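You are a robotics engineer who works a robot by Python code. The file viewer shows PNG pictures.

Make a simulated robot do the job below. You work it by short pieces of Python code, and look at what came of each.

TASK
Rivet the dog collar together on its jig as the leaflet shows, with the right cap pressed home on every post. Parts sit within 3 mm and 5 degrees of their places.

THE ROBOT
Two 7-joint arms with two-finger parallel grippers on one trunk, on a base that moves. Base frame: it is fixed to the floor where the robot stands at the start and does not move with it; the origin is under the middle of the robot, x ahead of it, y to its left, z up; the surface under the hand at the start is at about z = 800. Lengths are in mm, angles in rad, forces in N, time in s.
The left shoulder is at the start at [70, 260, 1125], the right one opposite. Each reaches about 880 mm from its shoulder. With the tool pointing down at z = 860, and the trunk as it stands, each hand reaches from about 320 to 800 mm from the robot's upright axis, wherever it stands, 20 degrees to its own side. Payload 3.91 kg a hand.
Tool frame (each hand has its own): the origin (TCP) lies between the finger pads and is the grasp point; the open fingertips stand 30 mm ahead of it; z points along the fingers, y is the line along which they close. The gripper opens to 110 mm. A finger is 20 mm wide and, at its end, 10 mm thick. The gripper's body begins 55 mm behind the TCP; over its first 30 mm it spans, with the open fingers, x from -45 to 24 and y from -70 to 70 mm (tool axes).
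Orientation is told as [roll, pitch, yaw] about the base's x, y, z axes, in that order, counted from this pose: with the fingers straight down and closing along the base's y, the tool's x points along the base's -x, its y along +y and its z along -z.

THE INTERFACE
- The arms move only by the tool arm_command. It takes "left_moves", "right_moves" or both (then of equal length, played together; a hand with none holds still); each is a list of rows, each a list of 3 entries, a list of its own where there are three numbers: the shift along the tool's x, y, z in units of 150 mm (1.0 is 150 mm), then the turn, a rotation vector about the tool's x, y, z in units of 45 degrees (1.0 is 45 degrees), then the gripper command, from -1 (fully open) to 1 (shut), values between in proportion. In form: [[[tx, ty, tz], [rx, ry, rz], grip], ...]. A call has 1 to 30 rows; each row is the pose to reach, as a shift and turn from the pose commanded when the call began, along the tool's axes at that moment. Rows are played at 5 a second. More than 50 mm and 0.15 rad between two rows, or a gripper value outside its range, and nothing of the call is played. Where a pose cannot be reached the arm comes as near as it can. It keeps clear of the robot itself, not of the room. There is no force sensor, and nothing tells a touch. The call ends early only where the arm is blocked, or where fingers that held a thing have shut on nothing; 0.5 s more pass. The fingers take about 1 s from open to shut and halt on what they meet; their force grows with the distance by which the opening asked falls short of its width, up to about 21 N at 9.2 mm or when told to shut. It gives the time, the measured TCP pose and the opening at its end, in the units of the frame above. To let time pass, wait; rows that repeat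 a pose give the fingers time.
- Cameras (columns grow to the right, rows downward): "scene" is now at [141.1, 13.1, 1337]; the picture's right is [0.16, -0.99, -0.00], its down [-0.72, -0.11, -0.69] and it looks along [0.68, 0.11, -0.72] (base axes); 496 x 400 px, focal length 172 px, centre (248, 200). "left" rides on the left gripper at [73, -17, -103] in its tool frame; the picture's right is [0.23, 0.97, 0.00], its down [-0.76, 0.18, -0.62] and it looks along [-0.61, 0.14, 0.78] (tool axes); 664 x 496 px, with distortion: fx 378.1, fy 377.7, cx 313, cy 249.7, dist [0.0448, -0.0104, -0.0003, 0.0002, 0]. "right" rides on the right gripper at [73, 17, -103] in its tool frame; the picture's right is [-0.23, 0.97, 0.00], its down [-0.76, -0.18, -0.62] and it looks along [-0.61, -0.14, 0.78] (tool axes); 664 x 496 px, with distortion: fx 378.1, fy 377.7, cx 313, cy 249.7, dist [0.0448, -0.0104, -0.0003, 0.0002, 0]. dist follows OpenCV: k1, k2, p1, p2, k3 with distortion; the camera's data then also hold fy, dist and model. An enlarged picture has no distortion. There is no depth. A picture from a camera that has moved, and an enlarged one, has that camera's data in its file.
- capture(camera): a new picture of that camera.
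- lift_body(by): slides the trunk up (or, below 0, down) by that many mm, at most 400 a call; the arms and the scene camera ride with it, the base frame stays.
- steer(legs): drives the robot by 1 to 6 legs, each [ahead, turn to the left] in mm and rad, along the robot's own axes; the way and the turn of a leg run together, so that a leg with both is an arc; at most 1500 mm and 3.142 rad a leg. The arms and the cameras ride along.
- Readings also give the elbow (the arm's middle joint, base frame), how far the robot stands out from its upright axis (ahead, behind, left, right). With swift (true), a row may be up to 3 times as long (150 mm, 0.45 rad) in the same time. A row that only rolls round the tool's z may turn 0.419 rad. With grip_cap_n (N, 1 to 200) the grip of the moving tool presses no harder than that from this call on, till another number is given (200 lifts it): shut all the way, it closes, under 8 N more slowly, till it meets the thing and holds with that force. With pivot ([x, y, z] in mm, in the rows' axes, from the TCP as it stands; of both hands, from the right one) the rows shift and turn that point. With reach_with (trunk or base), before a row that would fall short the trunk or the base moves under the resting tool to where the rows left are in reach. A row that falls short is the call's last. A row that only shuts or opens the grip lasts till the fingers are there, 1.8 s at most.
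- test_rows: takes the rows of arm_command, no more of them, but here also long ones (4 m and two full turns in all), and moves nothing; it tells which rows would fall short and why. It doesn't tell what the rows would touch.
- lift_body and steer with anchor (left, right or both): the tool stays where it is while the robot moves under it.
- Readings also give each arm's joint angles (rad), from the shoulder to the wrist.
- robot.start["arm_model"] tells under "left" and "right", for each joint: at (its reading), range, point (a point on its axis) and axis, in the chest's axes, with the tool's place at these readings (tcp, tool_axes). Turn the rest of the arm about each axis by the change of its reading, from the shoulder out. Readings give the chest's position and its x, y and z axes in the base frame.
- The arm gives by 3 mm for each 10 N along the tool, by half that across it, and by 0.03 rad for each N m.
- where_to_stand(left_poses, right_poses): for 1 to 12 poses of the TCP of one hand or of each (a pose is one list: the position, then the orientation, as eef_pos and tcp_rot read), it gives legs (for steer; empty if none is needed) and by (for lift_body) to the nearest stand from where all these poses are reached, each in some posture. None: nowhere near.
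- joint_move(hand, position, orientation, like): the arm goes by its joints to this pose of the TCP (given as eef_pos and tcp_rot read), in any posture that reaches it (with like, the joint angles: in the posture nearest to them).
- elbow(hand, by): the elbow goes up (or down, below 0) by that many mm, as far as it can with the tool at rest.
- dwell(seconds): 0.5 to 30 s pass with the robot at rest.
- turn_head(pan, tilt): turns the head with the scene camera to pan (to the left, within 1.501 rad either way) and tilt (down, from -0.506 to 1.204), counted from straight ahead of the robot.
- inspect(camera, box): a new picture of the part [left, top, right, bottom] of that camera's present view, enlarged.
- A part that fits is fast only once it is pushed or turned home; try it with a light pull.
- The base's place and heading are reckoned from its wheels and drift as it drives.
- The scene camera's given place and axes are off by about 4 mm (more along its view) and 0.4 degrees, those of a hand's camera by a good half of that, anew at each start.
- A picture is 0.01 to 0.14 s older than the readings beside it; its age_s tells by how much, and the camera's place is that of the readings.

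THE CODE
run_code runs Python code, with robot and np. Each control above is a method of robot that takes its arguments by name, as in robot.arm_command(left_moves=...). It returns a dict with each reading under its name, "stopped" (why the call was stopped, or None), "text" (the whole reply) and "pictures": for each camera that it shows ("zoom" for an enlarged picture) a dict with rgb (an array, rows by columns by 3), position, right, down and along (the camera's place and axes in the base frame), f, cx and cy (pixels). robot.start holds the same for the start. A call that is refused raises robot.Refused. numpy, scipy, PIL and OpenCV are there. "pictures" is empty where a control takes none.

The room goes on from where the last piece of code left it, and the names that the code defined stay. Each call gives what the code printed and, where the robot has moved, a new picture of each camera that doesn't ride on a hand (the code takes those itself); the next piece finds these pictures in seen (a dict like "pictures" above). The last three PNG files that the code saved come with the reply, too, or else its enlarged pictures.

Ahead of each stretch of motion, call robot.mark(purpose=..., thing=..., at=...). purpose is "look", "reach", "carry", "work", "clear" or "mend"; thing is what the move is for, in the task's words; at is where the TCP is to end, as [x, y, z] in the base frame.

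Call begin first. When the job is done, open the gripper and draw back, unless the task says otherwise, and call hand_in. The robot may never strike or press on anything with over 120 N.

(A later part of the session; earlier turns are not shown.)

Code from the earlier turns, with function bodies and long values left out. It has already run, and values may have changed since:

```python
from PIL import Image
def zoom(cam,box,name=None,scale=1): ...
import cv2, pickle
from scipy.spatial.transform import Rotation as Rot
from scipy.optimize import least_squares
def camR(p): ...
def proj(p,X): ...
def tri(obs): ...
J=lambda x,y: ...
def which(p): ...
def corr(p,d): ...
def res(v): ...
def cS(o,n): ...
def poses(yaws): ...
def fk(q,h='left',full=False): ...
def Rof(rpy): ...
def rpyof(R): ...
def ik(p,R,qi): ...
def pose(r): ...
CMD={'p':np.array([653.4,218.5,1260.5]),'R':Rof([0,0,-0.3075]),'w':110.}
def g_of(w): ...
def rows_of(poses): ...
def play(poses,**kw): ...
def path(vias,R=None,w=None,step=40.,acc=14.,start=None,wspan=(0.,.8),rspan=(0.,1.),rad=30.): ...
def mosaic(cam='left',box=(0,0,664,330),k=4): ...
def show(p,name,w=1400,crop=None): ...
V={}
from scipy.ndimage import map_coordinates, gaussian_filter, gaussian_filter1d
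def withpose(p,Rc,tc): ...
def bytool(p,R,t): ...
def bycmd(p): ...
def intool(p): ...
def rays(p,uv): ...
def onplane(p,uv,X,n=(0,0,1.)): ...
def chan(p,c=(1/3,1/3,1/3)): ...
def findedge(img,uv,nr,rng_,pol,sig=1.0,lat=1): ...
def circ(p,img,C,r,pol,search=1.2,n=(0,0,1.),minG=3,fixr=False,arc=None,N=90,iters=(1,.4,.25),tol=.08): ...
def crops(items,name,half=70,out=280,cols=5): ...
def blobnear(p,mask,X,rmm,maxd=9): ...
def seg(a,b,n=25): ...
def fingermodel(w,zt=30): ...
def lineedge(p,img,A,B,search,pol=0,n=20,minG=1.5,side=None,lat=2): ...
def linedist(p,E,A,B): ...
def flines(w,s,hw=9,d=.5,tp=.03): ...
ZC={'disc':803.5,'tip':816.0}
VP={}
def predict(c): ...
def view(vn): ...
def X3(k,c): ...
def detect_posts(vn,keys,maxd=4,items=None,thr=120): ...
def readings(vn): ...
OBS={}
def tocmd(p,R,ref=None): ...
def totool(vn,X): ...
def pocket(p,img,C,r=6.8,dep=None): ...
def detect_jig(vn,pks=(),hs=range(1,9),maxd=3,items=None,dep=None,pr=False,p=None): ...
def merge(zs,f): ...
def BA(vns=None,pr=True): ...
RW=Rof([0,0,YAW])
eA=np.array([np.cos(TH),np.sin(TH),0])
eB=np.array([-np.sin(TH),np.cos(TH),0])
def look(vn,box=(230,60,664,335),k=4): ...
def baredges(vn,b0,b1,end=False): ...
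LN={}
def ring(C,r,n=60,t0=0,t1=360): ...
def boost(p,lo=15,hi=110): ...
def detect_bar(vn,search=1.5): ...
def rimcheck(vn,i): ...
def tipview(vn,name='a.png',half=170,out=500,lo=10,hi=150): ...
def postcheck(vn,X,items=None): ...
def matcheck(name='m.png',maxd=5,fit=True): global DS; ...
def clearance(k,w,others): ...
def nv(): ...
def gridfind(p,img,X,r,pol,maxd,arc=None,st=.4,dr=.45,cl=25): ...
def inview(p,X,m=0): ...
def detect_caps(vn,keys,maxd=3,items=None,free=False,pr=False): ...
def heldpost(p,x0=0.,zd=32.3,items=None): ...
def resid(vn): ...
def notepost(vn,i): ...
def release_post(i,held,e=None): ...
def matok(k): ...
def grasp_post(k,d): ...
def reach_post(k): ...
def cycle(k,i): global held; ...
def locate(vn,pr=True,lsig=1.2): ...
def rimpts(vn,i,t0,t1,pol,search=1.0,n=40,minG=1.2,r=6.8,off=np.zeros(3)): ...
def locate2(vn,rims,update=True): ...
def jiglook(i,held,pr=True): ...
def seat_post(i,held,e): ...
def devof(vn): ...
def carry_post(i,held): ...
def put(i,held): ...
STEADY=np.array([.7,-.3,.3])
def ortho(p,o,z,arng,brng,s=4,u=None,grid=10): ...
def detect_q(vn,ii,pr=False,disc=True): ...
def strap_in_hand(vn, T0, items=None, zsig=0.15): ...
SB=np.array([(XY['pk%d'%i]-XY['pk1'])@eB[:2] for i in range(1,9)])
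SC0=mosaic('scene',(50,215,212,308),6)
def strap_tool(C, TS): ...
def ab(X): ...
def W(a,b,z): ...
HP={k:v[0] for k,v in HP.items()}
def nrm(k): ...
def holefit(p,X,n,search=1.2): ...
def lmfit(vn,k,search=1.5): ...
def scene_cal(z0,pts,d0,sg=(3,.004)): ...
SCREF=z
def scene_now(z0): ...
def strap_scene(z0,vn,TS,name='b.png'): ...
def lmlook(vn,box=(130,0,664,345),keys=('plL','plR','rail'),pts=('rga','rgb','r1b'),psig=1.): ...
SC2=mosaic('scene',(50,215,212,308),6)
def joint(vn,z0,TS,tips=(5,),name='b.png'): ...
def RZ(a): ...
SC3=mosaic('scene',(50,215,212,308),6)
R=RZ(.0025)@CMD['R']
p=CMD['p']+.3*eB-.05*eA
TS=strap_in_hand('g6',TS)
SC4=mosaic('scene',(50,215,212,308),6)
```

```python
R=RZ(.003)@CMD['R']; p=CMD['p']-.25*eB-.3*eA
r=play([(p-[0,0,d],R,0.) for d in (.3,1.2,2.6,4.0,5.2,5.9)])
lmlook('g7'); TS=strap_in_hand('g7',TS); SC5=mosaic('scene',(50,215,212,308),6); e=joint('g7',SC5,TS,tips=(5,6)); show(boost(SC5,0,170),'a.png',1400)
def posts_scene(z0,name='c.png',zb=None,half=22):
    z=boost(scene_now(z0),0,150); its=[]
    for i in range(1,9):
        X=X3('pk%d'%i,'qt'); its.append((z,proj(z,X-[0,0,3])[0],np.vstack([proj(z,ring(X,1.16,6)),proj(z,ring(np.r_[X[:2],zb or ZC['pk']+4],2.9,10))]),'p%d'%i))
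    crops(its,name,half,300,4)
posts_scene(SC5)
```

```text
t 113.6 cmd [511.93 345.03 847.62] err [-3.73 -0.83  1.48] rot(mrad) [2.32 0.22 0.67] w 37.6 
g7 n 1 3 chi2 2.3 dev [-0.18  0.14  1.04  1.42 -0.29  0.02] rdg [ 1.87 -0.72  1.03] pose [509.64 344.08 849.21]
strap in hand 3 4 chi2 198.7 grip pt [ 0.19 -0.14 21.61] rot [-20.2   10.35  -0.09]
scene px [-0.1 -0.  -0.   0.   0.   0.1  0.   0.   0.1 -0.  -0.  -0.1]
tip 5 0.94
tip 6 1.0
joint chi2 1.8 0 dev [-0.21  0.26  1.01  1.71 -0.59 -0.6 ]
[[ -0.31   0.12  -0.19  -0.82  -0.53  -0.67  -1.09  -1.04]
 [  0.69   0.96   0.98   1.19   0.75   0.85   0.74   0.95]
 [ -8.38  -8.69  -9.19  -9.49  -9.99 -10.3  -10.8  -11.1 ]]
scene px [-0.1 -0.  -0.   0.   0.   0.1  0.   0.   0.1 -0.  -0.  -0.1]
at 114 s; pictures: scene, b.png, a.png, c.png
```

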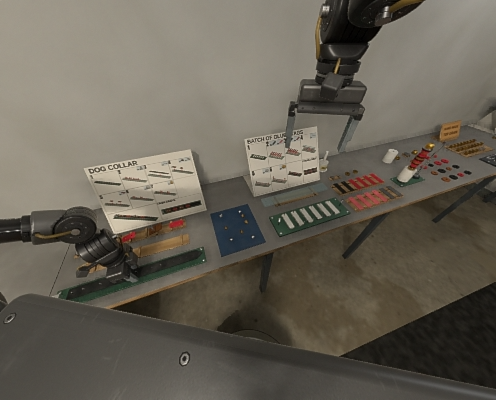

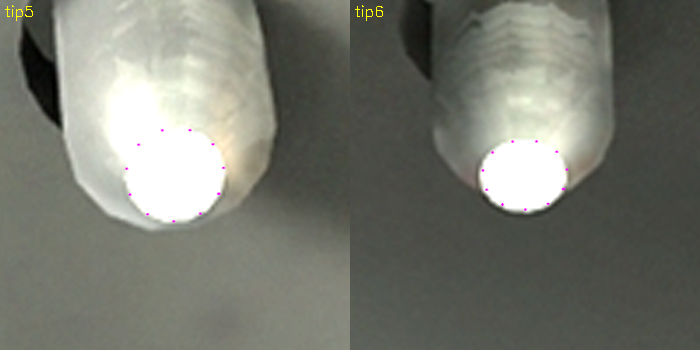

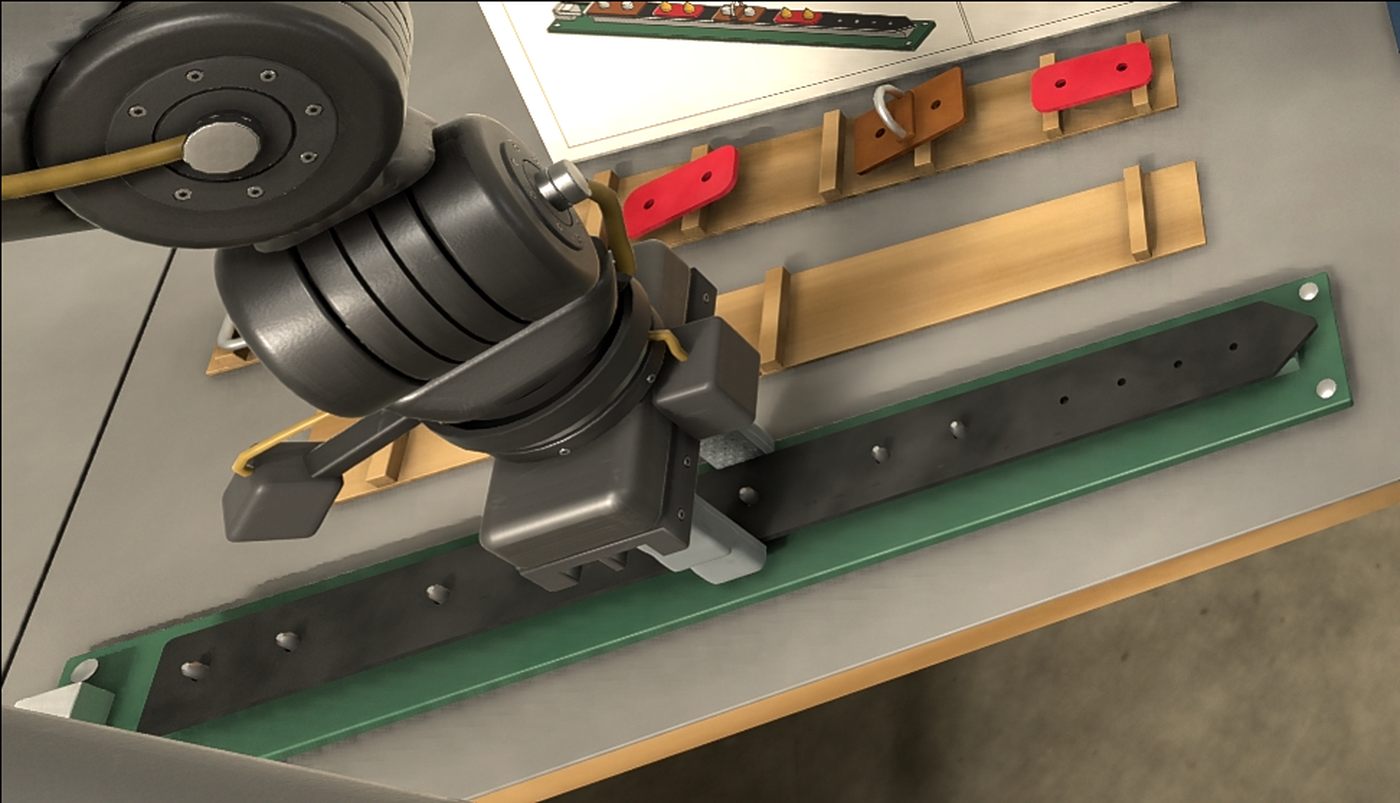

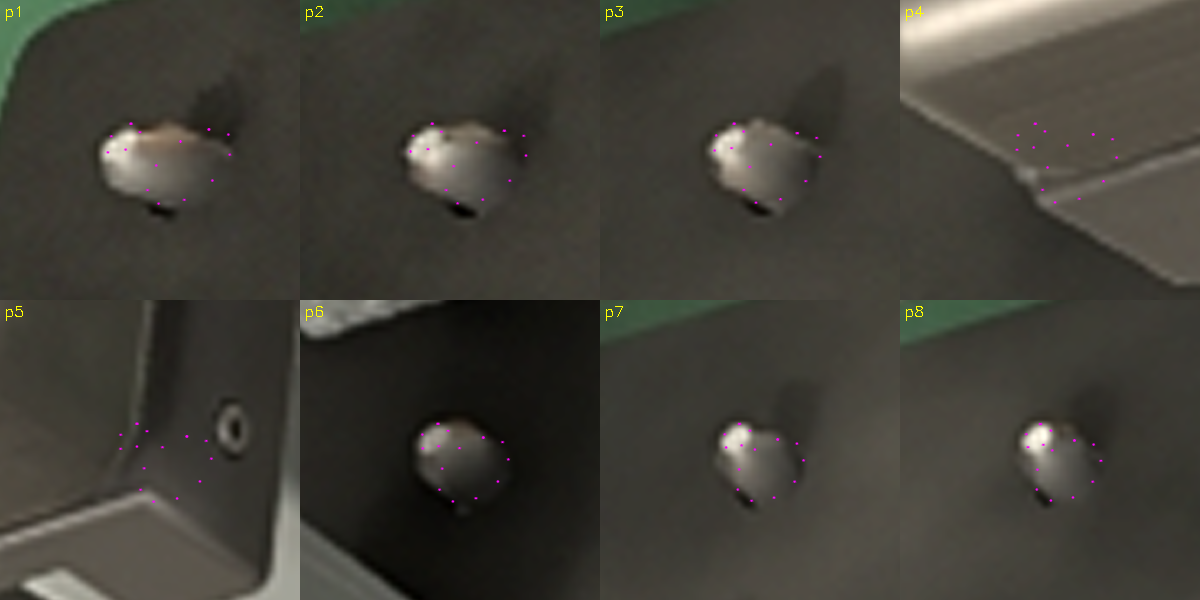

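```python
robot.mark(purpose='clear',thing='collar strap',at=[510,344,880])
r=play([(CMD['p'],CMD['R'],54.)])
lmlook('g8'); SC6=mosaic('scene',(50,215,212,308),6); posts_scene(SC6)
def orthoP(p,k,arng,brng,s=4):
    A,B=HP[k+'a'],HP[k+'b']; ub=(A-B)/np.linalg.norm(A-B); n=nrm(k); ua=np.cross(ub,n); o=(A+B)/2
    bs=np.arange(brng[1],brng[0],-1/s)-.5/s; as_=np.arange(arng[1],arng[0],-1/s)-.5/s; Bb,Aa=np.meshgrid(bs,as_)
    X=o+Aa.reshape(-1,1)*ua+Bb.reshape(-1,1)*ub; uv=proj(p,X).reshape(Aa.shape+(2,)).astype(np.float32)-.5
    a=cv2.remap(p['rgb'],uv[...,0],uv[...,1],cv2.INTER_LINEAR); a=(255*(a/255.)**.7).astype(np.uint8)
    for b in np.arange(np.ceil(brng[0]/10)*10,brng[1],10):
        x=int((brng[1]-b)*s); cv2.line(a,(x,0),(x,6),(255,255,0),1); cv2.putText(a,'%d'%b,(x-10,18),0,.35,(255,255,0),1)
    for q in np.arange(np.ceil(arng[0]/10)*10,arng[1],10):
        y=int((arng[1]-q)*s); cv2.line(a,(0,y),(6,y),(255,255,0),1); cv2.putText(a,'%d'%q,(8,y+4),0,.35,(255,255,0),1)
    return a
zs=scene_now(SC6); z0=scene_now(SC0)
HV2={'s0':view('s0'),'v6':view('v6'),'v7':view('v7'),'v11':view('v11'),'g1':view('g1'),'g3':view('g3'),'g8':view('g8'),'v57':view('v57'),'sc6':zs,'sc0':z0}
for k in HP:
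    o=[(vn,p,holefit(p,HP[k],nrm(k),1.5)) for vn,p in HV2.items()]; o=[x for x in o if x[2]]
    if len({x[0][:2] for x in o})>1: HP[k],e=tri([(p,*f['uv']) for vn,p,f in o]); print(k,ab(HP[k]),dict(zip([x[0] for x in o],e)))
    elif o: HP[k]=o[0][2]['C']; print(k,ab(HP[k]),[x[0] for x in o])
Image.fromarray(np.vstack([np.hstack([orthoP(p,k,(-34,34),(-50,80),3.5) for p in ps]) for k,ps in (('bk',(view('s0'),view('v11'),z0)),('rg',(view('s0'),view('v6'),zs)),('r1',(view('s0'),view('g1'),zs)),('r2',(view('s0'),view('v1'),zs)))])).save('a.png')
show(V['g8'],'b.png',900)
```

```text
t 114.4 cmd [511.93 345.03 847.62] err [-3.73 -0.73  0.98] rot(mrad) [1.93 2.18 0.66] w 53.5 
g8 n 1 3 chi2 2.0 dev [-0.08  0.22  0.57  1.32  2.02  0.11] rdg [1.61 1.05 1.14] pose [509.74 344.15 848.73]
scene px [-0.1 -0.  -0.   0.   0.   0.1  0.   0.   0.1 -0.  -0.  -0.1]
scene px [-0.1 -0.  -0.   0.   0.   0.1  0.   0.   0.1 -0.  -0.  -0.1]
scene px [ 0.  0.  0.  0.  0.  0.  0. -0.  0. -0.  0. -0.]
rga [ 193.   -241.68  810.9 ] {'s0': 0.17, 'v6': 0.09, 'g3': 0.33, 'g8': 0.16}
rgb [ 195.02 -272.59  819.02] {'s0': 0.17, 'v6': 0.18, 'g3': 0.28}
r1a [ 186.86 -131.82  811.5 ] {'s0': 0.16, 'g1': 0.16}
r1b [ 187.48 -162.52  819.56] {'s0': 0.24, 'v6': 0.13, 'g1': 0.16, 'g3': 0.31}
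bkb [189.53 -41.91 815.98] {'s0': 0.14, 'v7': 0.03, 'v11': 0.13}
bka [189.68  -9.89 815.98] ['s0']
r2a [ 189.52 -334.27  816.08] {'s0': 0.06, 'v57': 0.06}
at 114 s; pictures: scene, c.png, a.png, b.png
```

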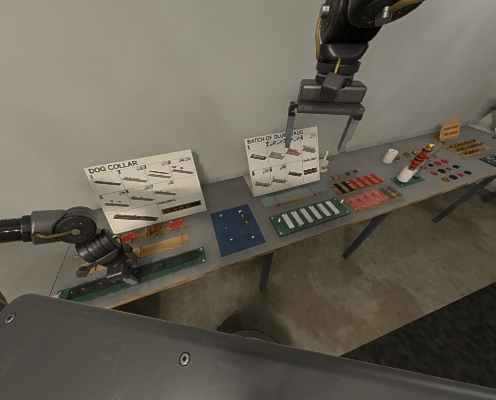

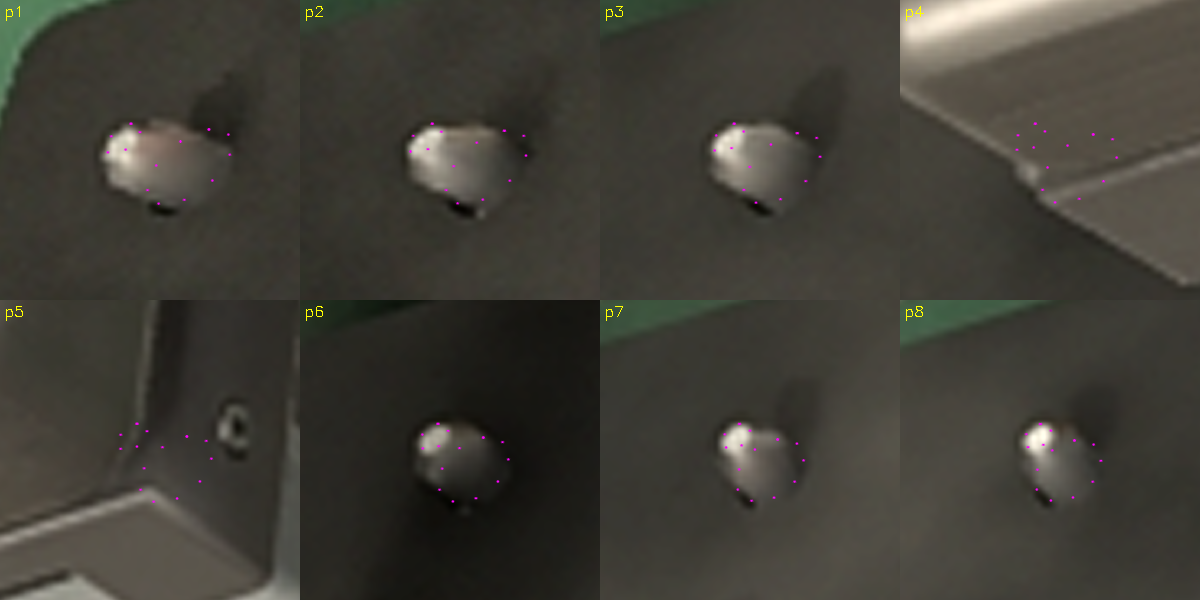

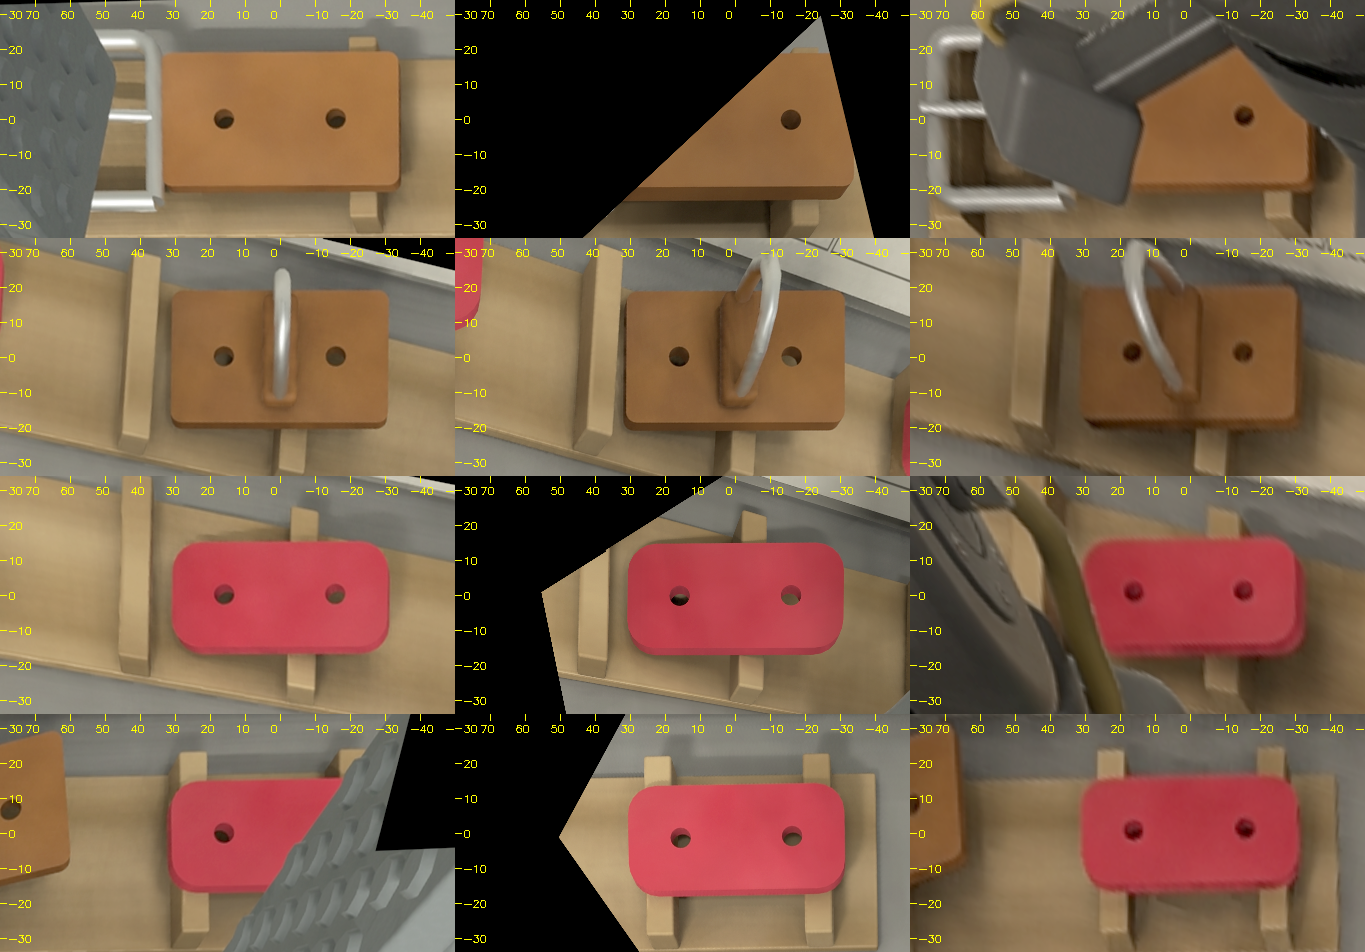

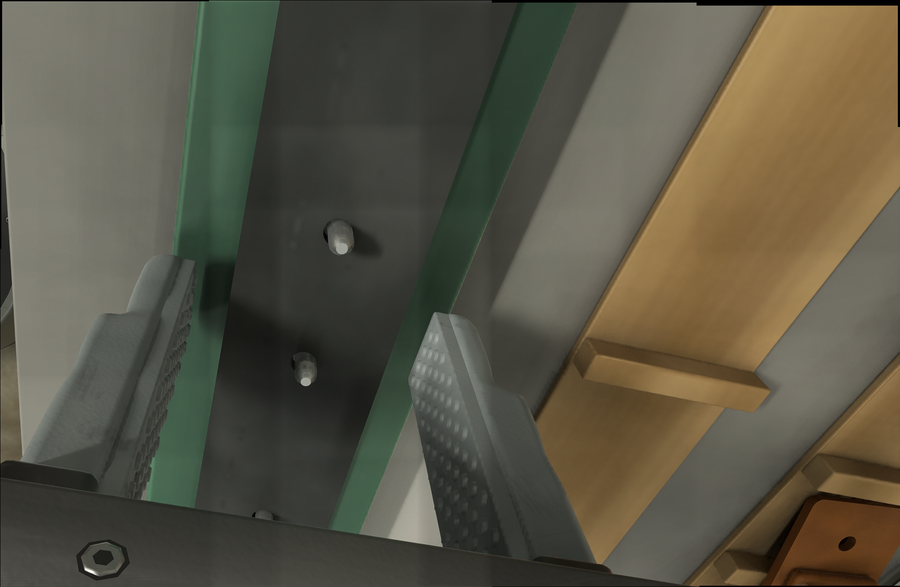

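```python
HP['r2b']=HP['r2a']+(holefit(view('v1'),HP['r2b'],nrm('r2'),2.5)['C']-holefit(view('v1'),HP['r2a'],nrm('r2'),2.5)['C']); print(ab(HP['r2b']))
DIM={'bk':(34,19),'rg':(31,19),'r1':(31,15),'r2':(31,15)}; GB={'bk':18.,'rg':12.,'r1':11.5,'r2':0.}
NAME={'bk':'buckle tab','rg':'ring tab','r1':'red pad','r2':'red pad'}; SLOT={'bk':1,'r1':3,'rg':5,'r2':7}
def part_world(k):
    A,B=HP[k+'a'],HP[k+'b']; x=(A-B)/np.linalg.norm(A-B); z=-nrm(k); return np.c_[x,np.cross(z,x),z],(A+B)/2
def part_fit(vn,k,T0,items=None,search=2.5,holes=True,zs=1.5):
    q=intool(V[vn]); red=gaussian_filter(chan(q,(1,0,0)),.8); col=chan(q,(1,-1,0)); R0,t0=T0; L,Wd=DIM[k]; R,t=R0,t0
    for sr in (search,.6):
        Hs=[]; Ls=[]
        for s in ((1,-1) if holes else ()):
            c=np.array([15.963*s,0,0]); X=R@c+t
            C,sc=gridfind(q,red,X,2.9,1,sr,st=.25); C=onplane(q,proj(q,C),X,R[:,2])[0]; f=circ(q,red,C,2.89,1,.5,n=R[:,2],N=60,minG=1.5,fixr=True)
            if f and f['q']>.55: Hs.append((c,f))
        for s in (-1,1):
            for b0,b1 in ((-L+9,GB[k]-16),(GB[k]+13,L-9)):
                if b1-b0<4: continue
                A,B=np.array([b0,Wd*s,0.]),np.array([b1,Wd*s,0.]); E=lineedge(q,col,R@A+t,R@B+t,min(sr,1.5),-1,side=[0,s,0],minG=1.)
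                if len(E)>10: Ls.append((E,A,B))
        A,B=np.array([-L,-6.,0]),np.array([-L,6.,0]); E=lineedge(q,col,R@A+t,R@B+t,min(sr,1.5),-1,side=[-1,0,0],minG=1.)
        if len(E)>10: Ls.append((E,A,B))
        T=lambda d:(Rot.from_rotvec(d[3:]*1e-3).as_matrix()@R0,t0+d[:3])
        def f(d):
            R,t=T(d); return np.concatenate([(proj(q,R@c+t)[0]-h['uv'])/.25 for c,h in Hs]+[linedist(q,E,R@A+t,R@B+t)/np.sqrt(len(E))/1.2 for E,A,B in Ls]+[d[:3]/[3,3,zs],d[3:]/[6,5,20]])
        s=least_squares(f,np.zeros(6)); R,t=T(s.x)
    print('part in tool',len(Hs),len(Ls),'chi2',round(2*s.cost,1),'grip pt',R@[GB[k],0,0]+t,'rot',1e3*Rot.from_matrix(R).as_rotvec(),[round(float(linedist(q,E,R@A+t,R@B+t).mean()),1) for E,A,B in Ls])
    if items is not None: items.append((q,proj(q,t)[0],np.vstack([h['E'] for c,h in Hs]+[l[0] for l in Ls]),vn))
    return R,t
ZG=25.6
def reach_part(k,up=34,top=880,test=False):
    Rp,tp=part_world(k); X=tp+Rp@[GB[k],0,-ZG]; p,R=tocmd(X-[.3,0,.5],Rp)
    P=path([np.r_[CMD['p'][:2],top],p-R[:,2]*(top-p[2]),p],R,2*DIM[k][1]+14,step=40,acc=10,rad=24,wspan=(.15,.7),rspan=(.12,.85))
    print(len(P),robot.test_rows(left_moves=rows_of(P))['text'])
    if test: return
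    robot.mark(purpose='reach',thing=NAME[k],at=X.round().tolist())
    r=play(P); vn=nv(); look(vn,(180,60,470,335)); R_,t_=predict(CMD); t_=t_+[.3,0,.5]; items=[]
    try: T=part_fit(vn,k,(R_.T@Rp,R_.T@(tp-t_)),items); crops(items,'a.png',520,800)
    except Exception as ex: print('fit failed',ex); show(V[vn],'a.png',800); T=None
    return T
TP=reach_part('bk',top=888)
```

```text
[ 189.53 -366.12  816.  ]
13 every row is in reach
t 117.3 cmd [661.09 566.68 840.38] err [-2.09 -0.78  0.42] rot(mrad) [-2.07 -0.32 -1.47] w 53.5 
part in tool 2 3 chi2 1.0 grip pt [ 0.49  0.97 26.32] rot [-0.65  2.46 -2.33] [0.3, -0.6, 0.2]
at 117 s; pictures: scene, a.png
```

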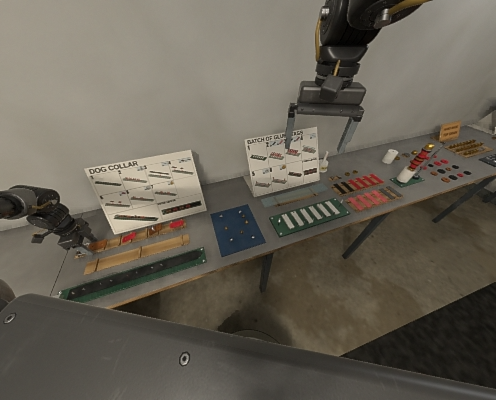

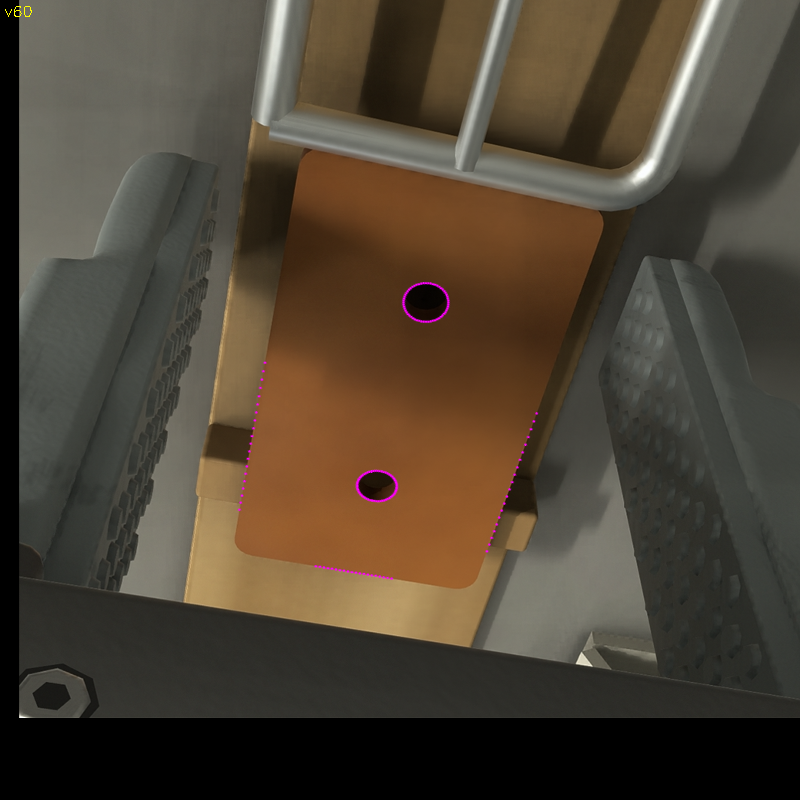

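```python
TT=3.1
def grasp_part(k,T):
    g=T[0]@[GB[k],0,0]+T[1]; p=CMD['p']+CMD['R']@np.array([0,g[1]*.8,g[2]-ZG])
    r=play([(p,CMD['R'],2*DIM[k][1]+7),(p,CMD['R'],0.)],grip_cap_n=16)
    vn=nv(); look(vn,(180,60,470,335)); items=[]; T=part_fit(vn,k,(T[0],T[1]-[0,g[1],g[2]-ZG]),items); crops(items,'a.png',520,600)
    return T if abs(r['left_gripper_width']-2*DIM[k][1])<2 else None
def part_target(k,T,zb):
    i=SLOT[k]; C=(X3('pk%d'%i,'pk')+X3('pk%d'%(i+1),'pk'))/2; C[2]=zb+TT; R=RW@T[0].T; return C-R@T[1],R
def tips_in_holes(k,T,name='b.png',dz=.3):
    vn=nv(); look(vn,(180,60,470,335)); R_,t_=predict(CMD); t_=t_+[STEADY[0],STEADY[1],dz]; q=intool(V[vn]); im=chan(q,(0,.5,.5)); items=[]; es=[]
    for j,s in enumerate((1,-1)):
        X=R_.T@(X3('pk%d'%(SLOT[k]+j),'qt')-t_); H=T[0]@[15.963*s,0,TT]+T[1]
        C,sc=gridfind(q,im,X,1.16,-1,1.8,st=.1,dr=.15,cl=8); g=circ(q,im,C,1.16,-1,.25,N=36,fixr=True,tol=.05,minG=.8)
        e=(g['C']-H) if g else np.full(3,np.nan); print('tip',j,'minus hole bottom',e,g and round(g['q'],2)); es.append(e if g and g['q']>.45 else None)
        items.append((boost(q,0,170),proj(q,H)[0],g['E'] if g else None,'tip%d'%j))
    items.append((q,proj(q,T[1])[0],None,vn)); crops(items[:2],name,60,350); crops(items[2:],'c.png',520,600); return vn,es
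def carry_part(k,T,top=880):
    X,R=part_target(k,T,ZC['qt']+.3); robot.mark(purpose='carry',thing=NAME[k],at=(X-[0,0,6]).round().tolist()); p,R=tocmd(X-STEADY,R)
    P=path([CMD['p']-CMD['R'][:,2]*(top-CMD['p'][2]),np.r_[p[:2],top],p+[0,0,2]],R,step=36,acc=9,rad=22,rspan=(.1,.8))
    r=play(P+[(p,R,0.)]); return tips_in_holes(k,T)
STEADY=np.array([.4,-.5,.3])
TP=grasp_part('bk',TP)
if TP is not None: vn,es=carry_part('bk',TP); part_fit(vn,'bk',TP,search=.8,zs=.3)
```

```text
t 118.2 cmd [661.86 566.82 839.66] err [-2.26 -0.62  0.64] rot(mrad) [-2.65  2.62 -0.48] w 37.8 
part in tool 2 3 chi2 0.9 grip pt [-0.12 -0.09 24.67] rot [-1.27  3.57 -2.23] [0.4, -0.5, 0.1]
t 121.1 cmd [473.16 539.49 860.66] err [-1.96 -1.19 -0.26] rot(mrad) [ 1.1   2.06 -2.98] w 37.7 
tip 0 minus hole bottom [0.51 0.36 0.3 ] 0.64
tip 1 minus hole bottom [0.13 0.36 0.3 ] 0.5
part in tool 2 3 chi2 0.2 grip pt [-0.09 -0.1  24.63] rot [-1.82  3.41 -2.18] [0.1, -0.4, -0.1]
at 121 s; pictures: scene, a.png, b.png, c.png
```

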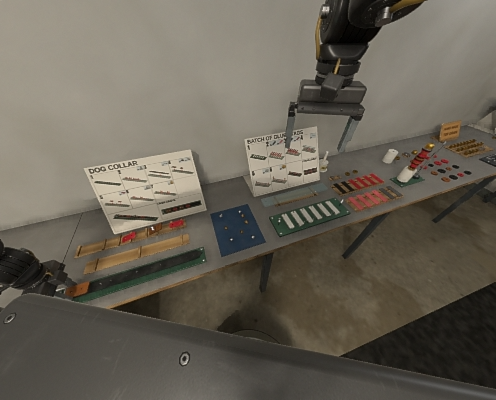

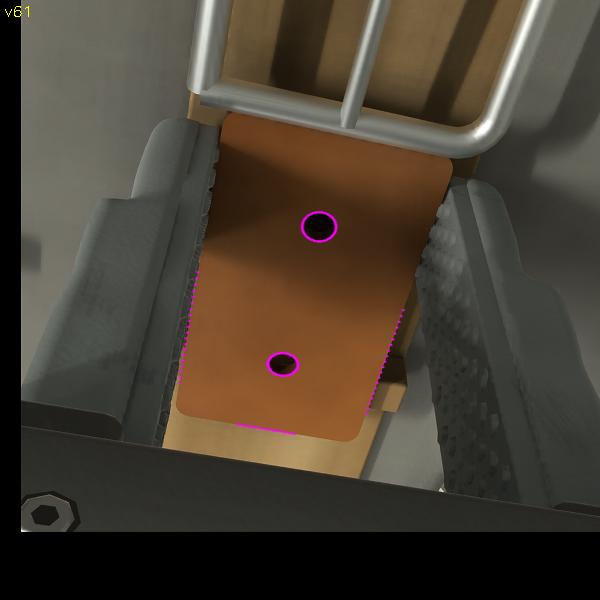

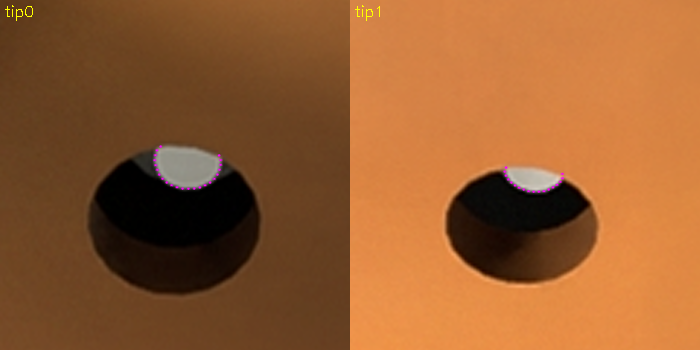

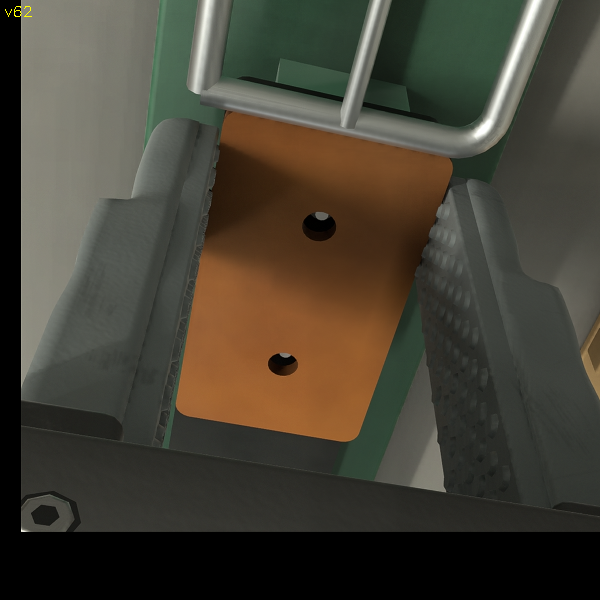

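```python
def seat_part(k,T,es):
    e=np.mean([x for x in es if x is not None],0); g=T[0]@[GB[k],0,0]+T[1]
    dz=(ZC['qt']+.3+TT-(30-g[2]))-(ZC['pk']+4+.15); p=CMD['p']+RW@np.array([e[0]*.8,e[1]*.8,0]); print('down',dz)
    r=play([(p-[0,0,dz*u],CMD['R'],0.) for u in (.12,.4,.75,1)])
    vn=nv(); look(vn,(180,60,470,335)); q=intool(V[vn]); im=chan(q,(0,.5,.5)); ok=0
    for s in (1,-1):
        X=T[0]@[15.963*s,0,TT+.3-dz]+T[1]; C,sc=gridfind(q,im,X,1.16,-1,1.,st=.1,dr=.15,cl=8); g=circ(q,im,C,1.16,-1,.25,N=36,fixr=True,tol=.05,minG=.8)
        print('tip - hole',g and g['C']-X,g and round(g['q'],2)); ok+=bool(g and g['q']>.6 and np.linalg.norm(g['C']-X)<1.3)
    crops([(q,proj(q,T[1])[0],None,vn)],'a.png',520,600); return ok
def release_part(k):
    robot.mark(purpose='clear',thing=NAME[k],at=(predict(CMD)[1]+[0,0,30]).round().tolist())
    r=play([(CMD['p'],CMD['R'],2*DIM[k][1]+14.)]); vn=nv(); look(vn,(180,0,470,335)); show(V[vn],'b.png',700); return vn
if seat_part('bk',TP,es)==2: vn=release_part('bk')
zoom('scene',[45,255,127,321],'c.png',2)
```

```text
down 5.398185114827129
t 122.2 cmd [473.39 539.8  855.26] err [-2.49  0.3  -0.06] rot(mrad) [ 1.1   2.06 -2.98] w 37.7 
tip - hole [-0.52  0.15  0.  ] 1.0
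tip - hole [-0.93  0.1   0.  ] 1.0
t 122.9 cmd [473.39 539.8  855.26] err [-2.29  0.7   0.34] rot(mrad) [0.31 0.89 0.02] w 51.7
at 123 s; pictures: scene, a.png, b.png, c.png
```

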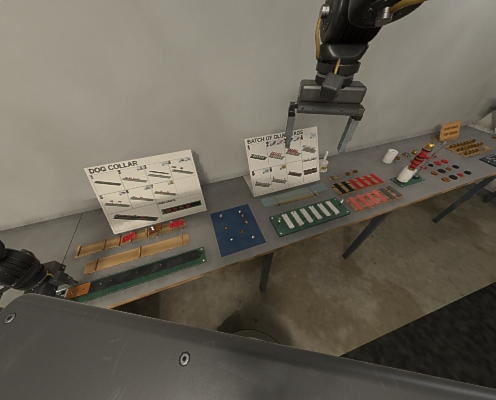

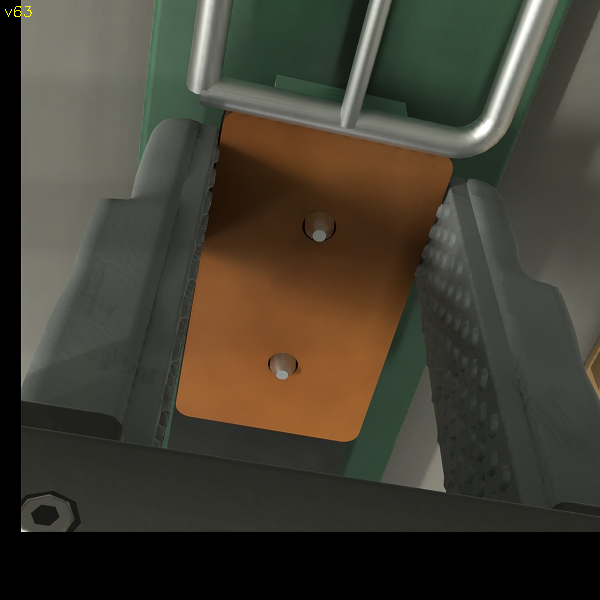

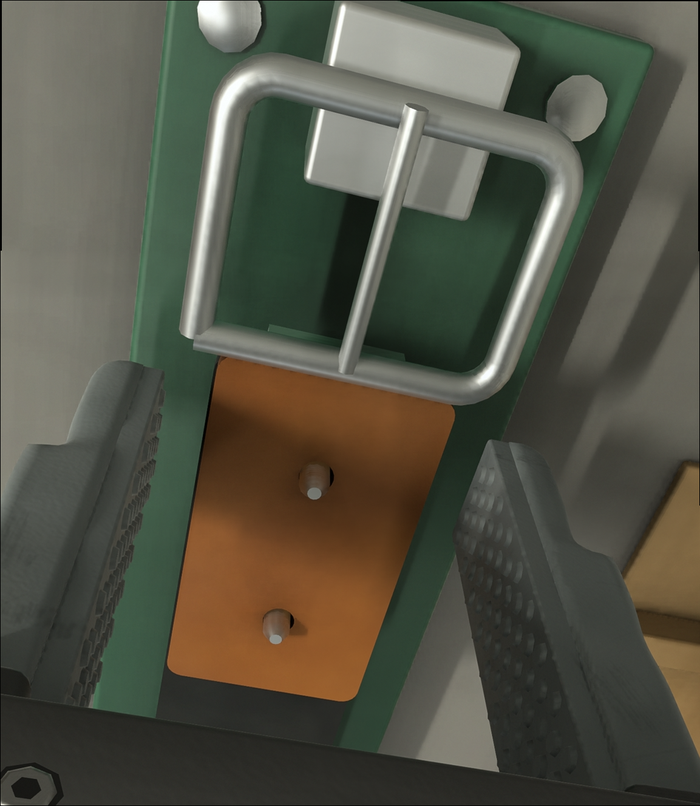

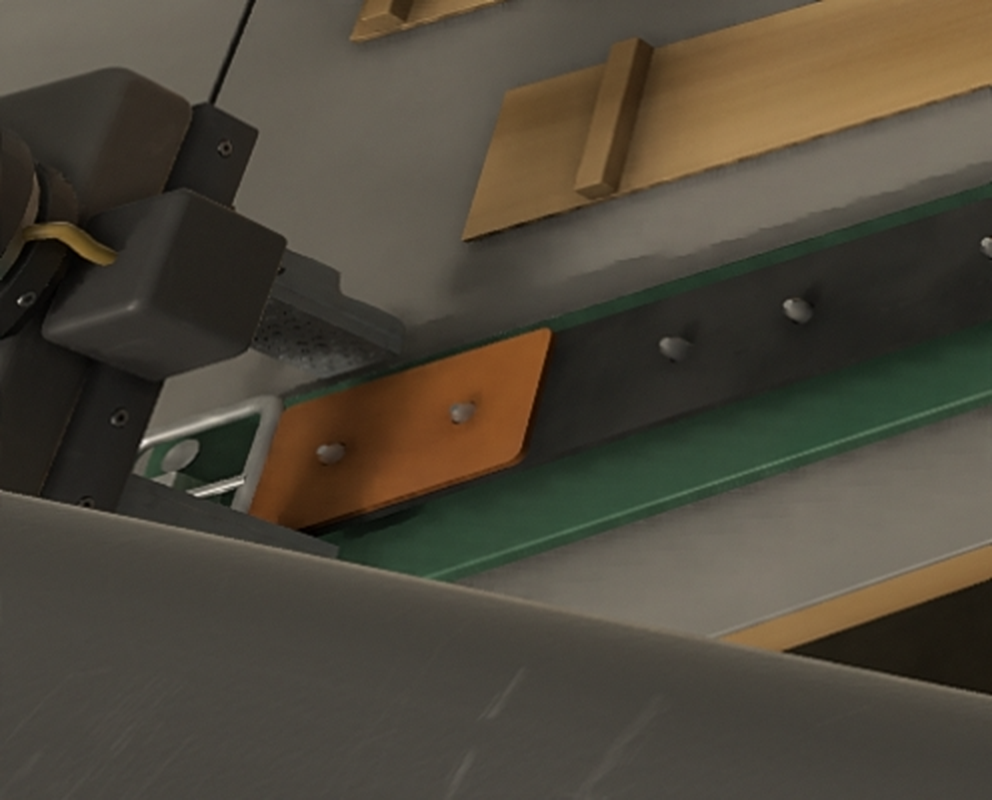

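```python
def rackcheck(k):
    z=withpose(mosaic('scene',(112,205,194,271),6),camR(SCREF),SCREF['position']); o=[]
    for s in 'ab':
        C,sc=gridfind(z,chan(z,(1,0,0)),HP[k+s],2.6,1,5,dr=.9); o.append(np.linalg.norm(C-HP[k+s])); print(k+s,ab(C)-ab(HP[k+s]),round(sc,1))
    return max(o)<2.5 and sc>10
ZG=26.0
if rackcheck('rg'): TP=reach_part('rg',top=892)
```

```text
rga [ 0.55 -0.31  0.  ] 25.0
rgb [0.24 0.16 0.  ] 25.0
14 every row is in reach
t 126.1 cmd [710.08 340.83 836.31] err [-1.98 -0.73  1.09] rot(mrad) [ 5.09  2.36 -2.56] w 51.7 
part in tool 1 3 chi2 3.3 grip pt [ 0.42 -0.09 25.74] rot [ 1.4  -4.2   8.14] [-0.8, 1.1, -1.2]
at 126 s; pictures: scene, a.png
```

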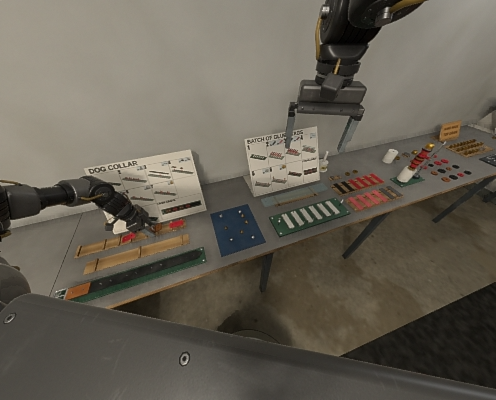

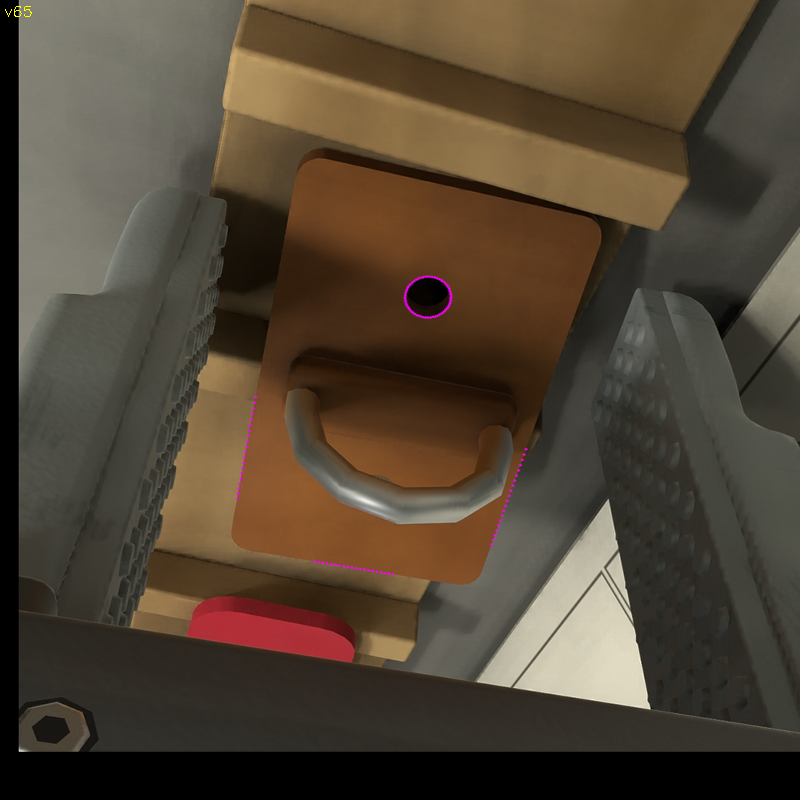

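```python
def grasp_part(k,T):
    g=T[0]@[GB[k],0,0]+T[1]; dz=(g[2]-ZG)*.6 if abs(g[2]-ZG)>.5 else 0; p=CMD['p']+CMD['R']@np.array([0,g[1]*.8,dz])
    r=play(([(p,CMD['R'],2*DIM[k][1]+7)] if np.linalg.norm(p-CMD['p'])>.4 else [])+[(p,CMD['R'],0.)] if np.linalg.norm(p-CMD['p'])>.4 else [(CMD['p'],CMD['R'],0.)],grip_cap_n=16)
    vn=nv(); look(vn,(180,60,470,335)); items=[]; T=part_fit(vn,k,(T[0],T[1]-[0,g[1],dz]),items); crops(items,'a.png',520,600)
    return T if abs(r['left_gripper_width']-2*DIM[k][1])<2 else None
STEADY=np.array([.4,-.1,.3])
TP=grasp_part('rg',TP)
if TP is not None:
    vn,es=carry_part('rg',TP,top=884); TP2=part_fit(vn,'rg',TP,search=.8,zs=.3)
    zoom('scene',[100,240,182,306],'a.png',2)
```

```text
t 127.0 cmd [710.08 340.83 836.31] err [-2.28 -0.93  0.59] rot(mrad) [3.87 3.04 0.18] w 38.0 
part in tool 1 3 chi2 1.2 grip pt [-0.4  -0.16 25.24] rot [ 1.65 -5.1   4.57] [-0.1, 0.0, -0.2]
t 129.7 cmd [508.   367.07 861.57] err [-2.3   0.13  0.03] rot(mrad) [ 1.43  2.06 -0.78] w 37.5 
tip 0 minus hole bottom [-0.12 -0.44  0.3 ] 1.0
tip 1 minus hole bottom [0.61 0.05 0.3 ] 0.33
part in tool 1 3 chi2 1.0 grip pt [-0.42 -0.15 25.32] rot [ 2.67 -6.08  1.34] [-0.7, 0.7, -0.3]
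at 130 s; pictures: scene, b.png, c.png, a.png
```

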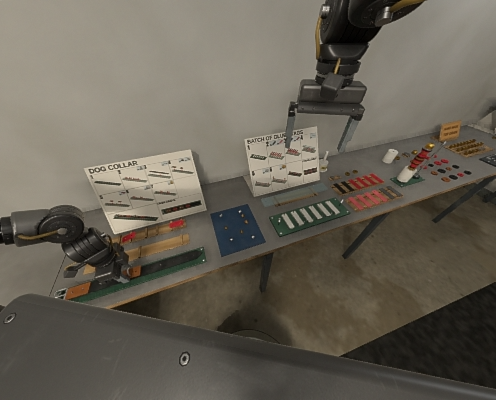

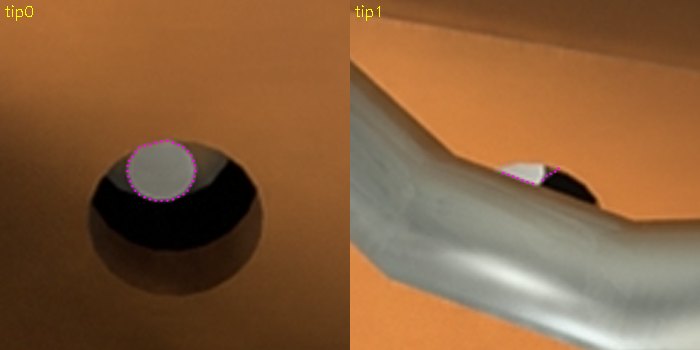

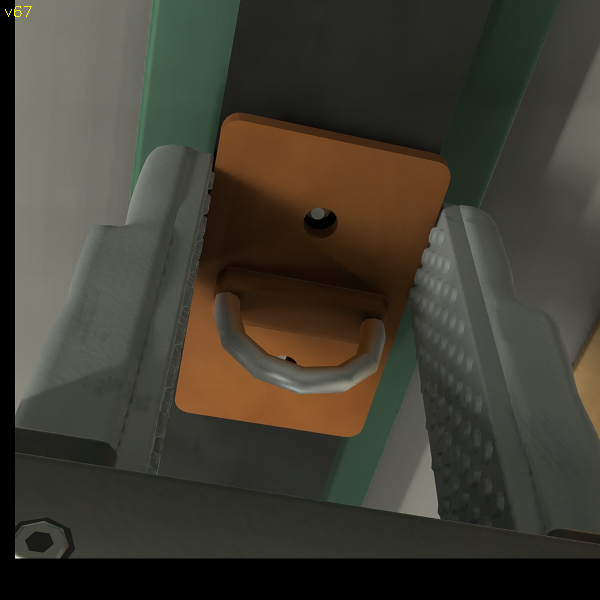

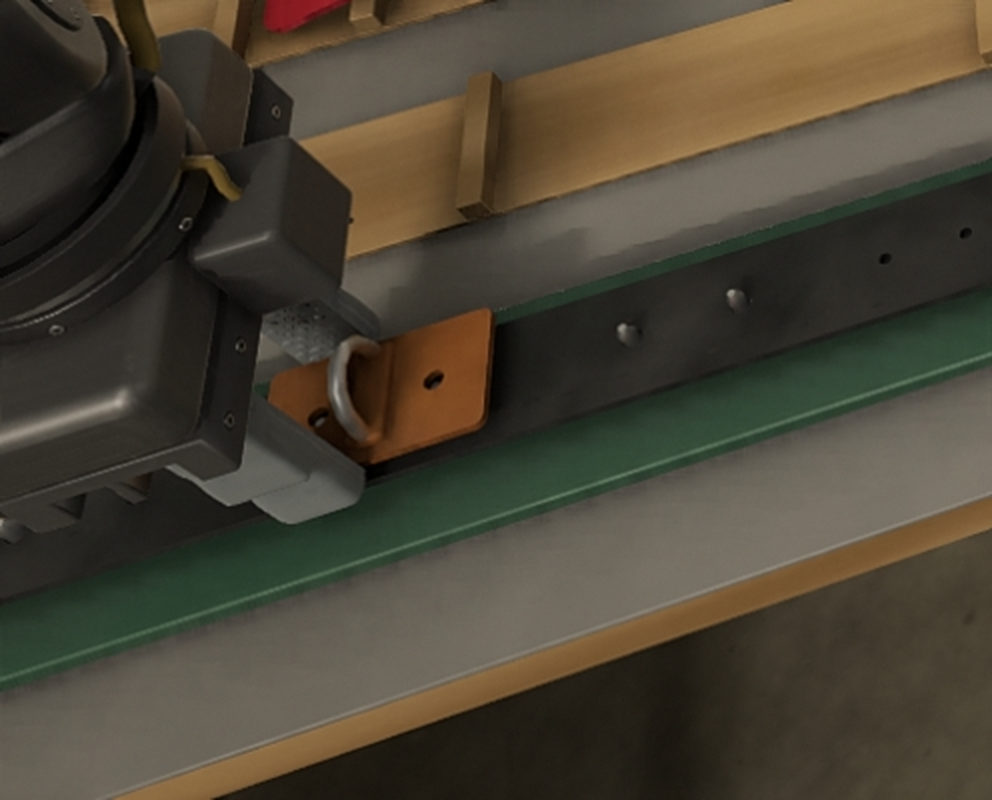

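```python
if seat_part('rg',TP,es)>=1: vn=release_part('rg')
zoom('scene',[100,240,182,306],'c.png',2)
```

```text
down 5.968152972145276
t 130.7 cmd [507.68 366.9  855.6 ] err [-3.08 -0.5   1.1 ] rot(mrad) [ 1.43  2.06 -0.78] w 37.5 
tip - hole [0.01 0.13 0.  ] 1.0
tip - hole [-1.15 -0.01  0.  ] 0.64
t 131.3 cmd [507.68 366.9  855.6 ] err [-2.98 -0.5   0.7 ] rot(mrad) [ 1.43  2.06 -0.78] w 51.7
at 131 s; pictures: scene, a.png, b.png, c.png
```

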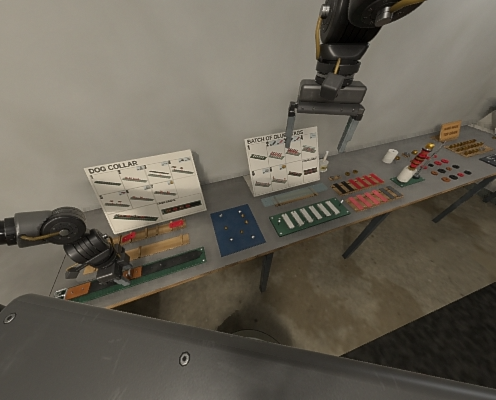

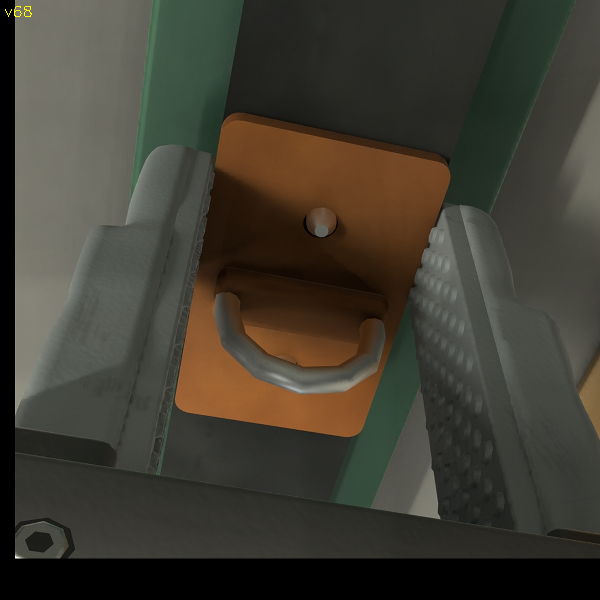

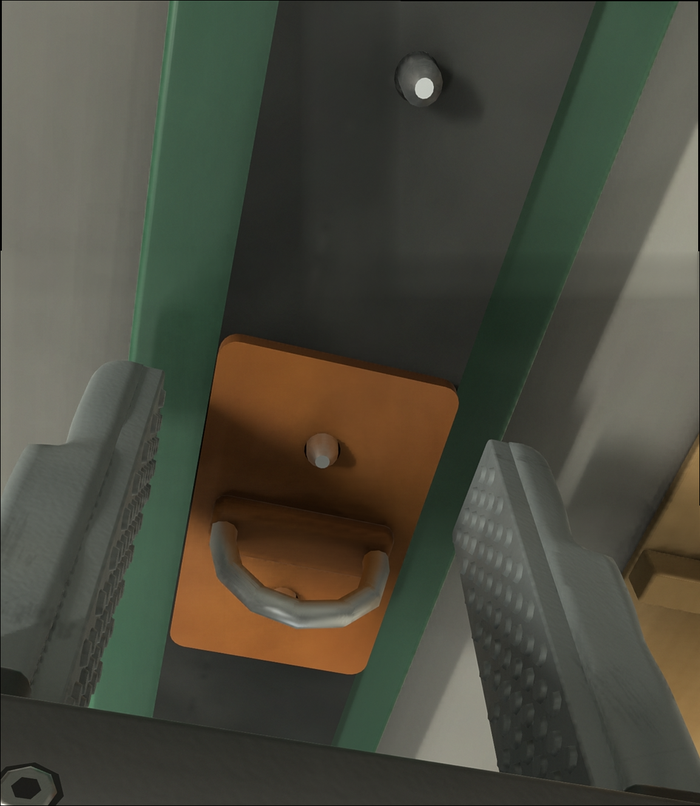

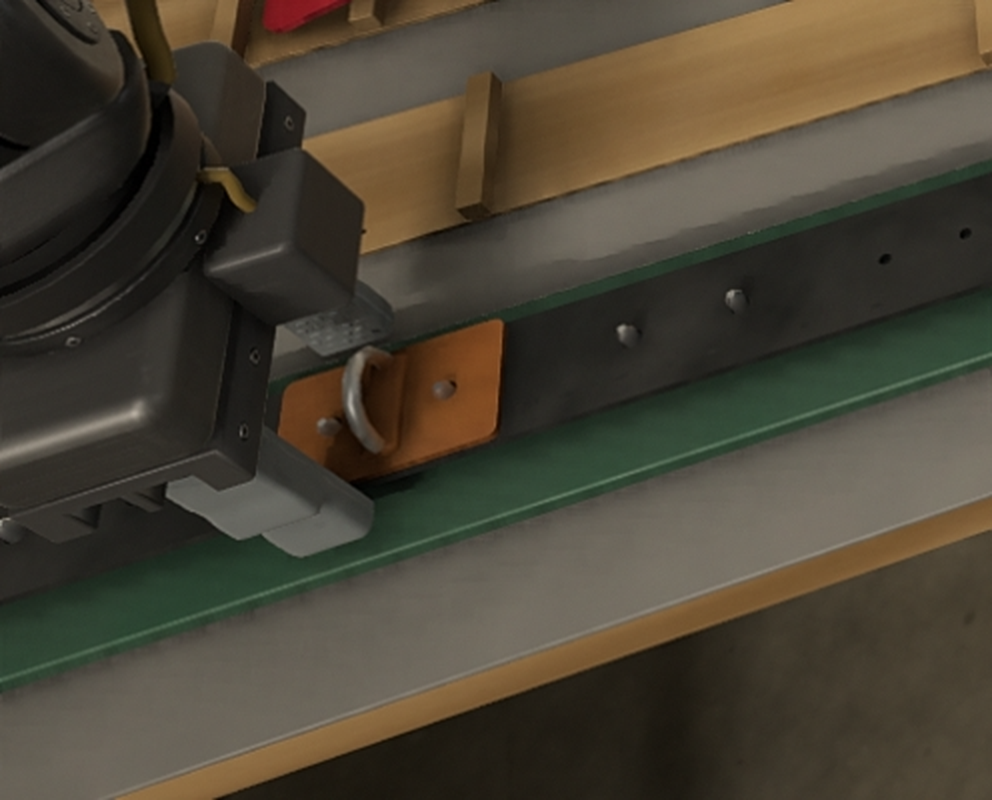

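```python
if rackcheck('r1'): TP=reach_part('r1',top=900)
```

```text
r1a [-0.24 -0.16  0.  ] 25.0
r1b [-0.16  0.24  0.  ] 25.0
11 every row is in reach
t 133.9 cmd [682.43 446.98 836.79] err [-2.13  0.12  0.61] rot(mrad) [2.67 0.67 3.82] w 45.8 
part in tool 2 3 chi2 2.8 grip pt [ 0.46  0.41 24.99] rot [ 1.2  -3.3  12.72] [-0.5, 1.3, -0.1]
at 134 s; pictures: scene, a.png
```

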